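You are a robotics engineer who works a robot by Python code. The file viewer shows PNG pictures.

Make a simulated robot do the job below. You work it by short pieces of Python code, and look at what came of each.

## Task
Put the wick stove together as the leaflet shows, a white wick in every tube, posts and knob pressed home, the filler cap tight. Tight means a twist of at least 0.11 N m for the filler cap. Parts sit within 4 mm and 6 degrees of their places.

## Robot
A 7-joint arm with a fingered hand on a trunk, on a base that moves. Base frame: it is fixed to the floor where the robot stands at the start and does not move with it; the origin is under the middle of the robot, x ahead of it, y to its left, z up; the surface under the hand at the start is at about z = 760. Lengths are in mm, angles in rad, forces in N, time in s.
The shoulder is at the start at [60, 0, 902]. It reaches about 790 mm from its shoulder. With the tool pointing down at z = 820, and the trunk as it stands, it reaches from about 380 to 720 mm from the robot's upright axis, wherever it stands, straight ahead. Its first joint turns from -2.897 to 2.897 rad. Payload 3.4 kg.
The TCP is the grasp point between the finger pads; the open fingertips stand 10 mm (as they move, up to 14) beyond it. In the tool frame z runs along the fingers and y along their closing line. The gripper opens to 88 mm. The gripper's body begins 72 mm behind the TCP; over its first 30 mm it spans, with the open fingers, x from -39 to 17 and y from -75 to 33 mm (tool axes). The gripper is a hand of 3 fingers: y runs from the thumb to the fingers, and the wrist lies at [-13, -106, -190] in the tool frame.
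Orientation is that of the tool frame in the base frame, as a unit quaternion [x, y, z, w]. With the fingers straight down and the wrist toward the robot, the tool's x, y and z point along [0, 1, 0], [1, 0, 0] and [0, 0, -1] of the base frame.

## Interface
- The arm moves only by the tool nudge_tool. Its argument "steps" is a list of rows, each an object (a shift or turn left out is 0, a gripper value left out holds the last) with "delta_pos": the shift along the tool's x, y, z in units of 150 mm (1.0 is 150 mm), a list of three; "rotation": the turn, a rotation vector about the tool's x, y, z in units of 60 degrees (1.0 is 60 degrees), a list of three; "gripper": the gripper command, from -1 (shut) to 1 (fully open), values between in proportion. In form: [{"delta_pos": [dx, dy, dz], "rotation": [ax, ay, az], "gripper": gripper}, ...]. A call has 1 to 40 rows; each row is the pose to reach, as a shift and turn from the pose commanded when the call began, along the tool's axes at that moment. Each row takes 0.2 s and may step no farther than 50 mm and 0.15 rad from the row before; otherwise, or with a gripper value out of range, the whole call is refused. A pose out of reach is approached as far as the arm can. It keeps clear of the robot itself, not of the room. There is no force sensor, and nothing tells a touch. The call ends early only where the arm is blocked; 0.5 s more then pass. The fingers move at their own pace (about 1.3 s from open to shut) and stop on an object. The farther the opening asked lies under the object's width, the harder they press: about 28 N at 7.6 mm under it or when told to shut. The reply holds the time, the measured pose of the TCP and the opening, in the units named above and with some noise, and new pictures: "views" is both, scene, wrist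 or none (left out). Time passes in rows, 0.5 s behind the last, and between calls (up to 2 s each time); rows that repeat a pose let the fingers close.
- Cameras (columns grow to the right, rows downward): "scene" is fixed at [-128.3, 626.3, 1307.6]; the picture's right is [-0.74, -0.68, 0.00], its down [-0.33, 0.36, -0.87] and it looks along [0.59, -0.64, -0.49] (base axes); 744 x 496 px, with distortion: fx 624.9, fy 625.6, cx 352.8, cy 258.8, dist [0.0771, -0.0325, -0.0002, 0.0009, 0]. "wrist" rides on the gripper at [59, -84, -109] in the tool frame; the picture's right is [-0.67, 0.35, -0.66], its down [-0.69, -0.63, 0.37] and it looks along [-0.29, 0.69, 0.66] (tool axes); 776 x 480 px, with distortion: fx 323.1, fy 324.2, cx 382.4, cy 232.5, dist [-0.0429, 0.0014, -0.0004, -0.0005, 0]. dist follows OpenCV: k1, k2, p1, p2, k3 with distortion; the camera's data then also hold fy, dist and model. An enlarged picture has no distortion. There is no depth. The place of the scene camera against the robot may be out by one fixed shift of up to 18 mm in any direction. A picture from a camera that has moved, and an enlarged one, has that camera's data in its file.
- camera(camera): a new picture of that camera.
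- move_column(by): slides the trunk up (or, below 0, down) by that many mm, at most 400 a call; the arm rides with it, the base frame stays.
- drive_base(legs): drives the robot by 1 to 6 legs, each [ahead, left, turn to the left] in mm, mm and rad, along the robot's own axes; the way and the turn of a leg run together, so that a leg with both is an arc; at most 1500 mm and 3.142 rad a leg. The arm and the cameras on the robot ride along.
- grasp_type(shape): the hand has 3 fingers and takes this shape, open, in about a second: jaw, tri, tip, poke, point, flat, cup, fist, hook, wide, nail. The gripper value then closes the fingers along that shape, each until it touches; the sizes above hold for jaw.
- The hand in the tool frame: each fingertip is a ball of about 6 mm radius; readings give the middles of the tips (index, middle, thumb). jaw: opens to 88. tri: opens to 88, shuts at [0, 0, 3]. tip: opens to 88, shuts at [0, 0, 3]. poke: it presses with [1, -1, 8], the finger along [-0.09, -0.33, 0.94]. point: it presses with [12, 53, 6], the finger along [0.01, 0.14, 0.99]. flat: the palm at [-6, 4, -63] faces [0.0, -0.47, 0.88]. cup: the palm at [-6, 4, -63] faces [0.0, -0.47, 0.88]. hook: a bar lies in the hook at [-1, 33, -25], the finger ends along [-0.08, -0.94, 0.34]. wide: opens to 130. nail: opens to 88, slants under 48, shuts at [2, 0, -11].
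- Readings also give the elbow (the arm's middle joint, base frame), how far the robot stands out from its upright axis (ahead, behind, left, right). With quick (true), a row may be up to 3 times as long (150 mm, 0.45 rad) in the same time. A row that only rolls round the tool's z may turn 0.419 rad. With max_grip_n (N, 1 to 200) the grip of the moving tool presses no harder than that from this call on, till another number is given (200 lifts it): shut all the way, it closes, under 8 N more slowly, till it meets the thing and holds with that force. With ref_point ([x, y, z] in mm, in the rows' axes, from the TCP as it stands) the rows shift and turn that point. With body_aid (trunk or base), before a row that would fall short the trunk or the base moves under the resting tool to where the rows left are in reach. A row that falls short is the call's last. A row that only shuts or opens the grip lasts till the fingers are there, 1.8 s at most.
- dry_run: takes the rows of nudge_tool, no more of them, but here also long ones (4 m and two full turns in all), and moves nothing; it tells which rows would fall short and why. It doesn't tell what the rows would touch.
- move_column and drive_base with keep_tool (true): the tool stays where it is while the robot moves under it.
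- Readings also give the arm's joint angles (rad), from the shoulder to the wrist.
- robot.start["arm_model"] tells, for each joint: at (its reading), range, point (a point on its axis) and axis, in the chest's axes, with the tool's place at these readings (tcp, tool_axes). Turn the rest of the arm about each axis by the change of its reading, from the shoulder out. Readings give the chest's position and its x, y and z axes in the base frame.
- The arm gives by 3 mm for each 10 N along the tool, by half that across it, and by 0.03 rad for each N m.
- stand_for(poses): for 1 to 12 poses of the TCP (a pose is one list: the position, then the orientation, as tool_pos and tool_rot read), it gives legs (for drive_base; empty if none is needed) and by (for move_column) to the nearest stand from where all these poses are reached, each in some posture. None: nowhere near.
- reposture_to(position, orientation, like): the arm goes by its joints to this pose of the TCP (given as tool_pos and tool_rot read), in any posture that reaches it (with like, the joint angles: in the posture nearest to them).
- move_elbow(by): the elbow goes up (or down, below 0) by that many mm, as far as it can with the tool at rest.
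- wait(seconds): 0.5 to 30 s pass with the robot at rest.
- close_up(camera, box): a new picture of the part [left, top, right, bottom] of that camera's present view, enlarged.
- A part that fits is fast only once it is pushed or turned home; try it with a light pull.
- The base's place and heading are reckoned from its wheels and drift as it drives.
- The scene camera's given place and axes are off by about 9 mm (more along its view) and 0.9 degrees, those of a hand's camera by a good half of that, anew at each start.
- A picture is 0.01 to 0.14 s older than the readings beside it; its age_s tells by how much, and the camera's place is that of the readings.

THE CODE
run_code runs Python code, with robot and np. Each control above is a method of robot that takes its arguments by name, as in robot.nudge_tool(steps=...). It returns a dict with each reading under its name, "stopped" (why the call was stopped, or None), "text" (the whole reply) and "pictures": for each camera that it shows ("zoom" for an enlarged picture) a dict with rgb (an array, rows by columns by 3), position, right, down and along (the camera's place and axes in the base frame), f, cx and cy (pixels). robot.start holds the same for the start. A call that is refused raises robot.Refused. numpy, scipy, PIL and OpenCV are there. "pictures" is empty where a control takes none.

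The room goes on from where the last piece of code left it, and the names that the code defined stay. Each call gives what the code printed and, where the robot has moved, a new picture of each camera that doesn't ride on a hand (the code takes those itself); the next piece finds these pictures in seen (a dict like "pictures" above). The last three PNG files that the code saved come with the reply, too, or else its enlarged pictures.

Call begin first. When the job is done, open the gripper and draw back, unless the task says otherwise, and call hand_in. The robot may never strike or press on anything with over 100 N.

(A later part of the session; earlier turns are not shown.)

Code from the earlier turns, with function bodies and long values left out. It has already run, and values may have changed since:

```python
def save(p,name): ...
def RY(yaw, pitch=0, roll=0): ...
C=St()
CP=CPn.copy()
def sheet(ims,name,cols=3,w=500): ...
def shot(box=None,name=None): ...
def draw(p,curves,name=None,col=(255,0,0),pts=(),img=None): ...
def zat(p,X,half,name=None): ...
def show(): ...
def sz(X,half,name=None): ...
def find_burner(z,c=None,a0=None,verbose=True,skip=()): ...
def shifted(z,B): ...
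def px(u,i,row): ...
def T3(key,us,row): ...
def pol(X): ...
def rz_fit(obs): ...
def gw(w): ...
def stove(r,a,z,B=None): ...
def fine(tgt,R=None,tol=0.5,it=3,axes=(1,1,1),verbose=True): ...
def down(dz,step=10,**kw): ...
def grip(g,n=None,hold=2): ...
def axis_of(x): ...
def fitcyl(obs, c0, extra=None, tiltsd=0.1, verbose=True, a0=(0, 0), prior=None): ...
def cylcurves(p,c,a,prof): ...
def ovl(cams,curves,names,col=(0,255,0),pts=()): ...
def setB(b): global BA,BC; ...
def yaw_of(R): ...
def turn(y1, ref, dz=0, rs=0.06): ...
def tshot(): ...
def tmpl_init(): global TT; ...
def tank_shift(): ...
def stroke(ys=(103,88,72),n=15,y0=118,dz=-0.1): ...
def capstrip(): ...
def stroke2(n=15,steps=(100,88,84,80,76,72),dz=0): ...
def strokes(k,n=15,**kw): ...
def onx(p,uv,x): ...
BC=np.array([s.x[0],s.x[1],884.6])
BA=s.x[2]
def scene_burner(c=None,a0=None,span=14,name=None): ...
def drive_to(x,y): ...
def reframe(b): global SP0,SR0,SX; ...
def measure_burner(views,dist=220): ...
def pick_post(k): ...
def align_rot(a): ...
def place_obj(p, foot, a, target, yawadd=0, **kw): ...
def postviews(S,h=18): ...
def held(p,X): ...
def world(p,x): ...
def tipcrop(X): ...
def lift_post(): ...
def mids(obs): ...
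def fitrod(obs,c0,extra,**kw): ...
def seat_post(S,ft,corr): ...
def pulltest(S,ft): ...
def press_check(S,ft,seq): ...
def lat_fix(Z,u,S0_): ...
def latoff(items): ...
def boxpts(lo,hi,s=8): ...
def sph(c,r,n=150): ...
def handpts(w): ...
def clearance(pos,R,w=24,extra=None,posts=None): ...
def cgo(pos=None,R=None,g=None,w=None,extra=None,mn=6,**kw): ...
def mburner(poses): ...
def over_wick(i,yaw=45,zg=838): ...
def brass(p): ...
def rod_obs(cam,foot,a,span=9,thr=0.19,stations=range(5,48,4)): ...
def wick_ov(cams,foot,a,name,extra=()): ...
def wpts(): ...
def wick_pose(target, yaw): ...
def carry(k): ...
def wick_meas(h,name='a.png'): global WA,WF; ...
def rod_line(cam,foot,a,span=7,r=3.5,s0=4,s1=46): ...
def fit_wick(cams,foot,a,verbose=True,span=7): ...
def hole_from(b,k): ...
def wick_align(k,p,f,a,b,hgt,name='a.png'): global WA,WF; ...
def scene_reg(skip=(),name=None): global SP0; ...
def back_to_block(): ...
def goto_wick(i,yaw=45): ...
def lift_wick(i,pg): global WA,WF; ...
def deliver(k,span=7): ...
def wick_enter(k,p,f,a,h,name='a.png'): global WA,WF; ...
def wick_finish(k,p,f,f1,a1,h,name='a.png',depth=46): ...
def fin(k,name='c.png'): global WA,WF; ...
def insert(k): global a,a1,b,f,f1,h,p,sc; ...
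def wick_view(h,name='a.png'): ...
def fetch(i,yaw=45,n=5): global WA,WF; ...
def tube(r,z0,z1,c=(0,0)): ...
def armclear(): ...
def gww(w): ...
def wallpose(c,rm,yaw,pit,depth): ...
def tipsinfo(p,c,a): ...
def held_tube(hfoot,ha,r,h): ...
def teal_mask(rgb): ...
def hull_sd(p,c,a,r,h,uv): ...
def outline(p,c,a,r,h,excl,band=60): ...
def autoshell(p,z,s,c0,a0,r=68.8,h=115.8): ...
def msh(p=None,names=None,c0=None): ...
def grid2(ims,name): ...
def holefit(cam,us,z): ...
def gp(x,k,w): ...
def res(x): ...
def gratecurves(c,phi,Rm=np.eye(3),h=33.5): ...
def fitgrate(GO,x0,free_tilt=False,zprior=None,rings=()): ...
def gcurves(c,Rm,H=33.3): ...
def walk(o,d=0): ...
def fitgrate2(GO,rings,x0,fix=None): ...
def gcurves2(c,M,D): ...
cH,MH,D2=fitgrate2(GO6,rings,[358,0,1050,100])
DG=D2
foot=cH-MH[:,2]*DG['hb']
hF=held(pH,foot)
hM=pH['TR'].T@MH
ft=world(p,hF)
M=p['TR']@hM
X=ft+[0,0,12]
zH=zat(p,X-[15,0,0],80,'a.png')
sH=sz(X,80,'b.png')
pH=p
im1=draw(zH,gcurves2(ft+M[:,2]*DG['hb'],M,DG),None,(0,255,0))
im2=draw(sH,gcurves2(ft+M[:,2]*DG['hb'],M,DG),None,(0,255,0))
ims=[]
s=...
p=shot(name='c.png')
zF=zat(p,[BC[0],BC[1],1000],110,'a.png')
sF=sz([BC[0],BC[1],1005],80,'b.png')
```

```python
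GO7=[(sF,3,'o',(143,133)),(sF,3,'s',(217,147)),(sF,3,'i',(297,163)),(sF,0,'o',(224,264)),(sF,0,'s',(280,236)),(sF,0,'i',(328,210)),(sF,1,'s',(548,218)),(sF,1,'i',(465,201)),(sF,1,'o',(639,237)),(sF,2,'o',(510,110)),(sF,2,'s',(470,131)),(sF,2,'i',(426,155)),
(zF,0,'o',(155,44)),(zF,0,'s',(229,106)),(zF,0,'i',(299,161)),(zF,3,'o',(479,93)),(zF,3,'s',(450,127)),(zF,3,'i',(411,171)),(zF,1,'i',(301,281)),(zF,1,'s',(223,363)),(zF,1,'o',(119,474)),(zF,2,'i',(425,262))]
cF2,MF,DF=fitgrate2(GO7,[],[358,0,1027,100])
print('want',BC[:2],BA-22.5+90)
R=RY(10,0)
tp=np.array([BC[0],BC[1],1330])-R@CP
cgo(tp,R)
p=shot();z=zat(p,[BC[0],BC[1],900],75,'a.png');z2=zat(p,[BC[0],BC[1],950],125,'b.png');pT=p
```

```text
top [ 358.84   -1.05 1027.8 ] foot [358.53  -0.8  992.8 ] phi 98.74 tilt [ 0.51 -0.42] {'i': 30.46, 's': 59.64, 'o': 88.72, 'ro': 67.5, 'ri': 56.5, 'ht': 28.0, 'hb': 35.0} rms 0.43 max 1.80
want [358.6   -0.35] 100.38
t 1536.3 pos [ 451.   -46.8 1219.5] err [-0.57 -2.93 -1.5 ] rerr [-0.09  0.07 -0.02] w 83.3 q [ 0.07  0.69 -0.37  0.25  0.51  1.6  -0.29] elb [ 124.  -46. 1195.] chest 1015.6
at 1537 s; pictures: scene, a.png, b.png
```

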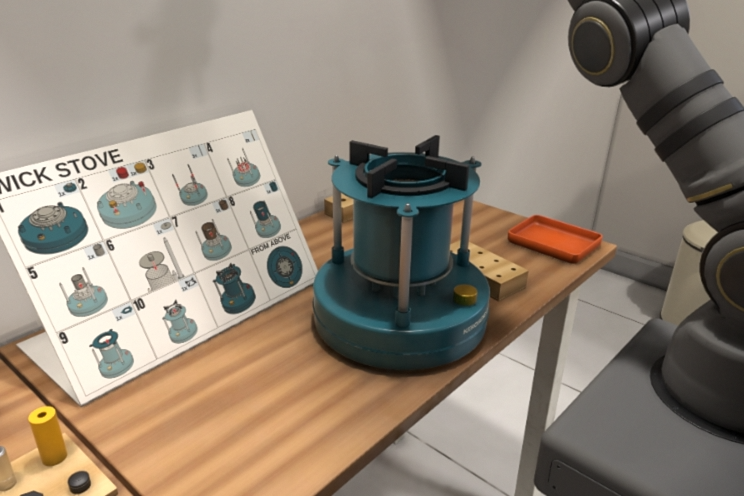

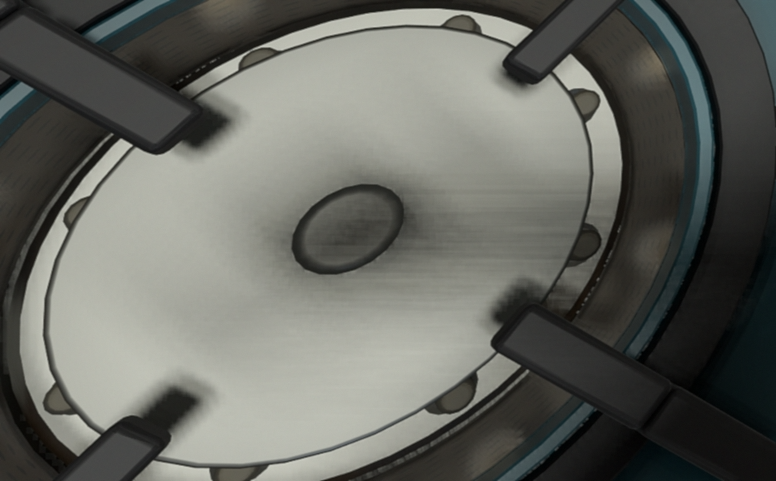

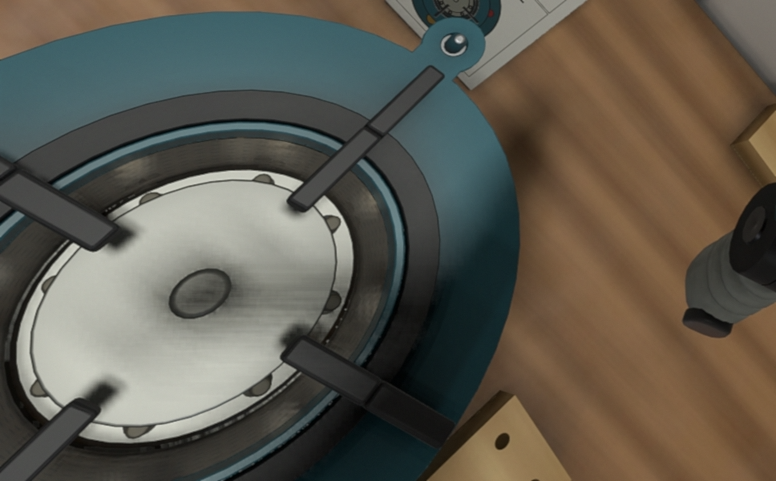

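```python
cgo([330,-230,1130],RY(10),1.0,verbose=False)
r=robot.grasp_type(shape='jaw');C.last=r
cgo([330,-260,980],RY(40),1.0);armclear()
p=shot();z=zat(p,stove(80,-70,880),90,'c.png')
cgo([260,-260,1130],RY(0),1.0)
s=robot.camera(camera='scene')['pictures']['scene']
grid2([robot.start['pictures']['scene']['rgb'],s['rgb']],'a.png')
sz([BC[0],BC[1],890],150,'b.png');print(C.last['width'])
```

```text
t 1541.5 pos [ 327.2 -260.5  980.7] err [-2.8 -0.5  0.7] rerr [-0.15 -0.06  0.1 ] w 85.0 q [ 0.47  0.5  -0.43  1.42  0.87  1.36 -1.79] elb [  61. -100. 1230.] chest 1015.8
arm axis to posts [336, 362, 182]
t 1543.9 pos [ 259.1 -261.5 1129.9] err [-0.9 -1.5 -0.1] rerr [-0.08 -0.08  0.08] w 85.0 q [ 0.32 -0.02 -0.53  1.57  0.5   1.18 -0.94] elb [ -53.  -44. 1277.] chest 1015.8
496 744
85.0
at 1544 s; pictures: scene, c.png, a.png, b.png
```

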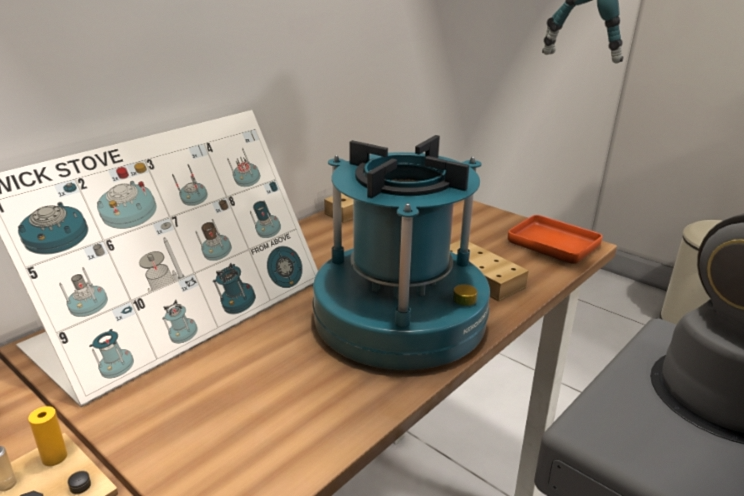

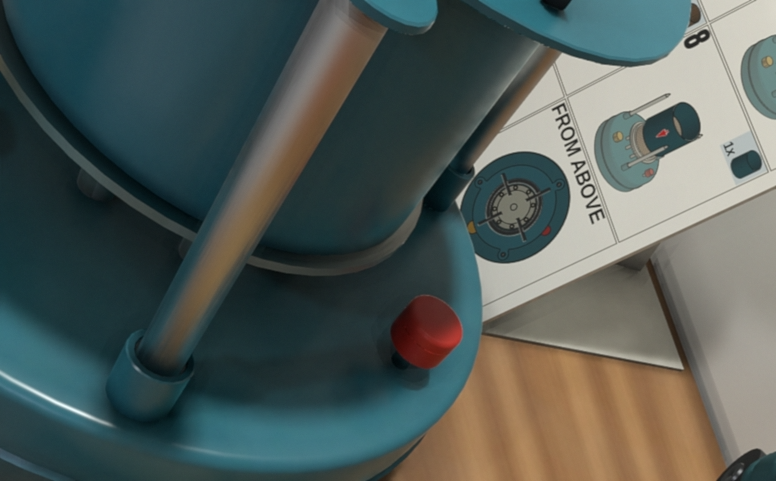

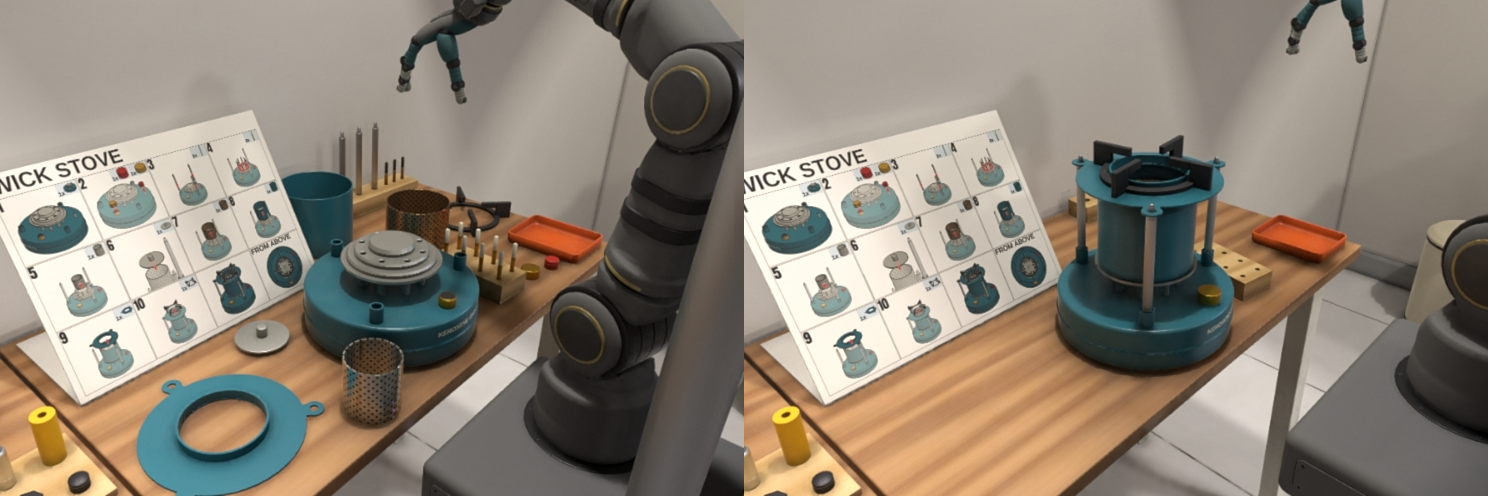

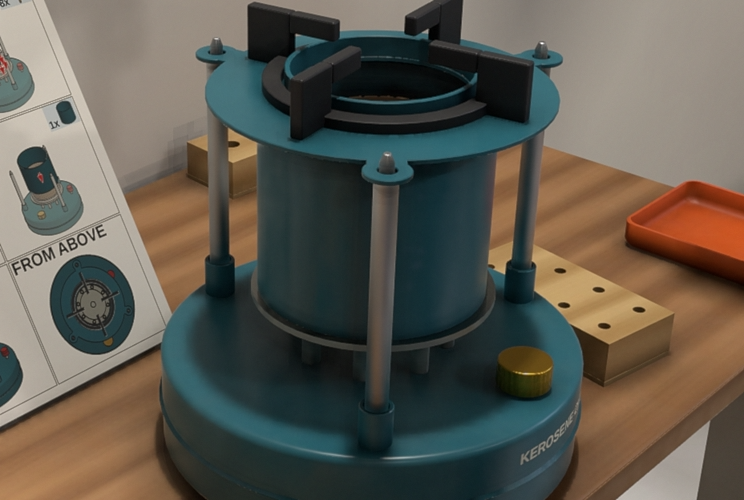

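Request:
hand_in()

```text
Handed in.
```

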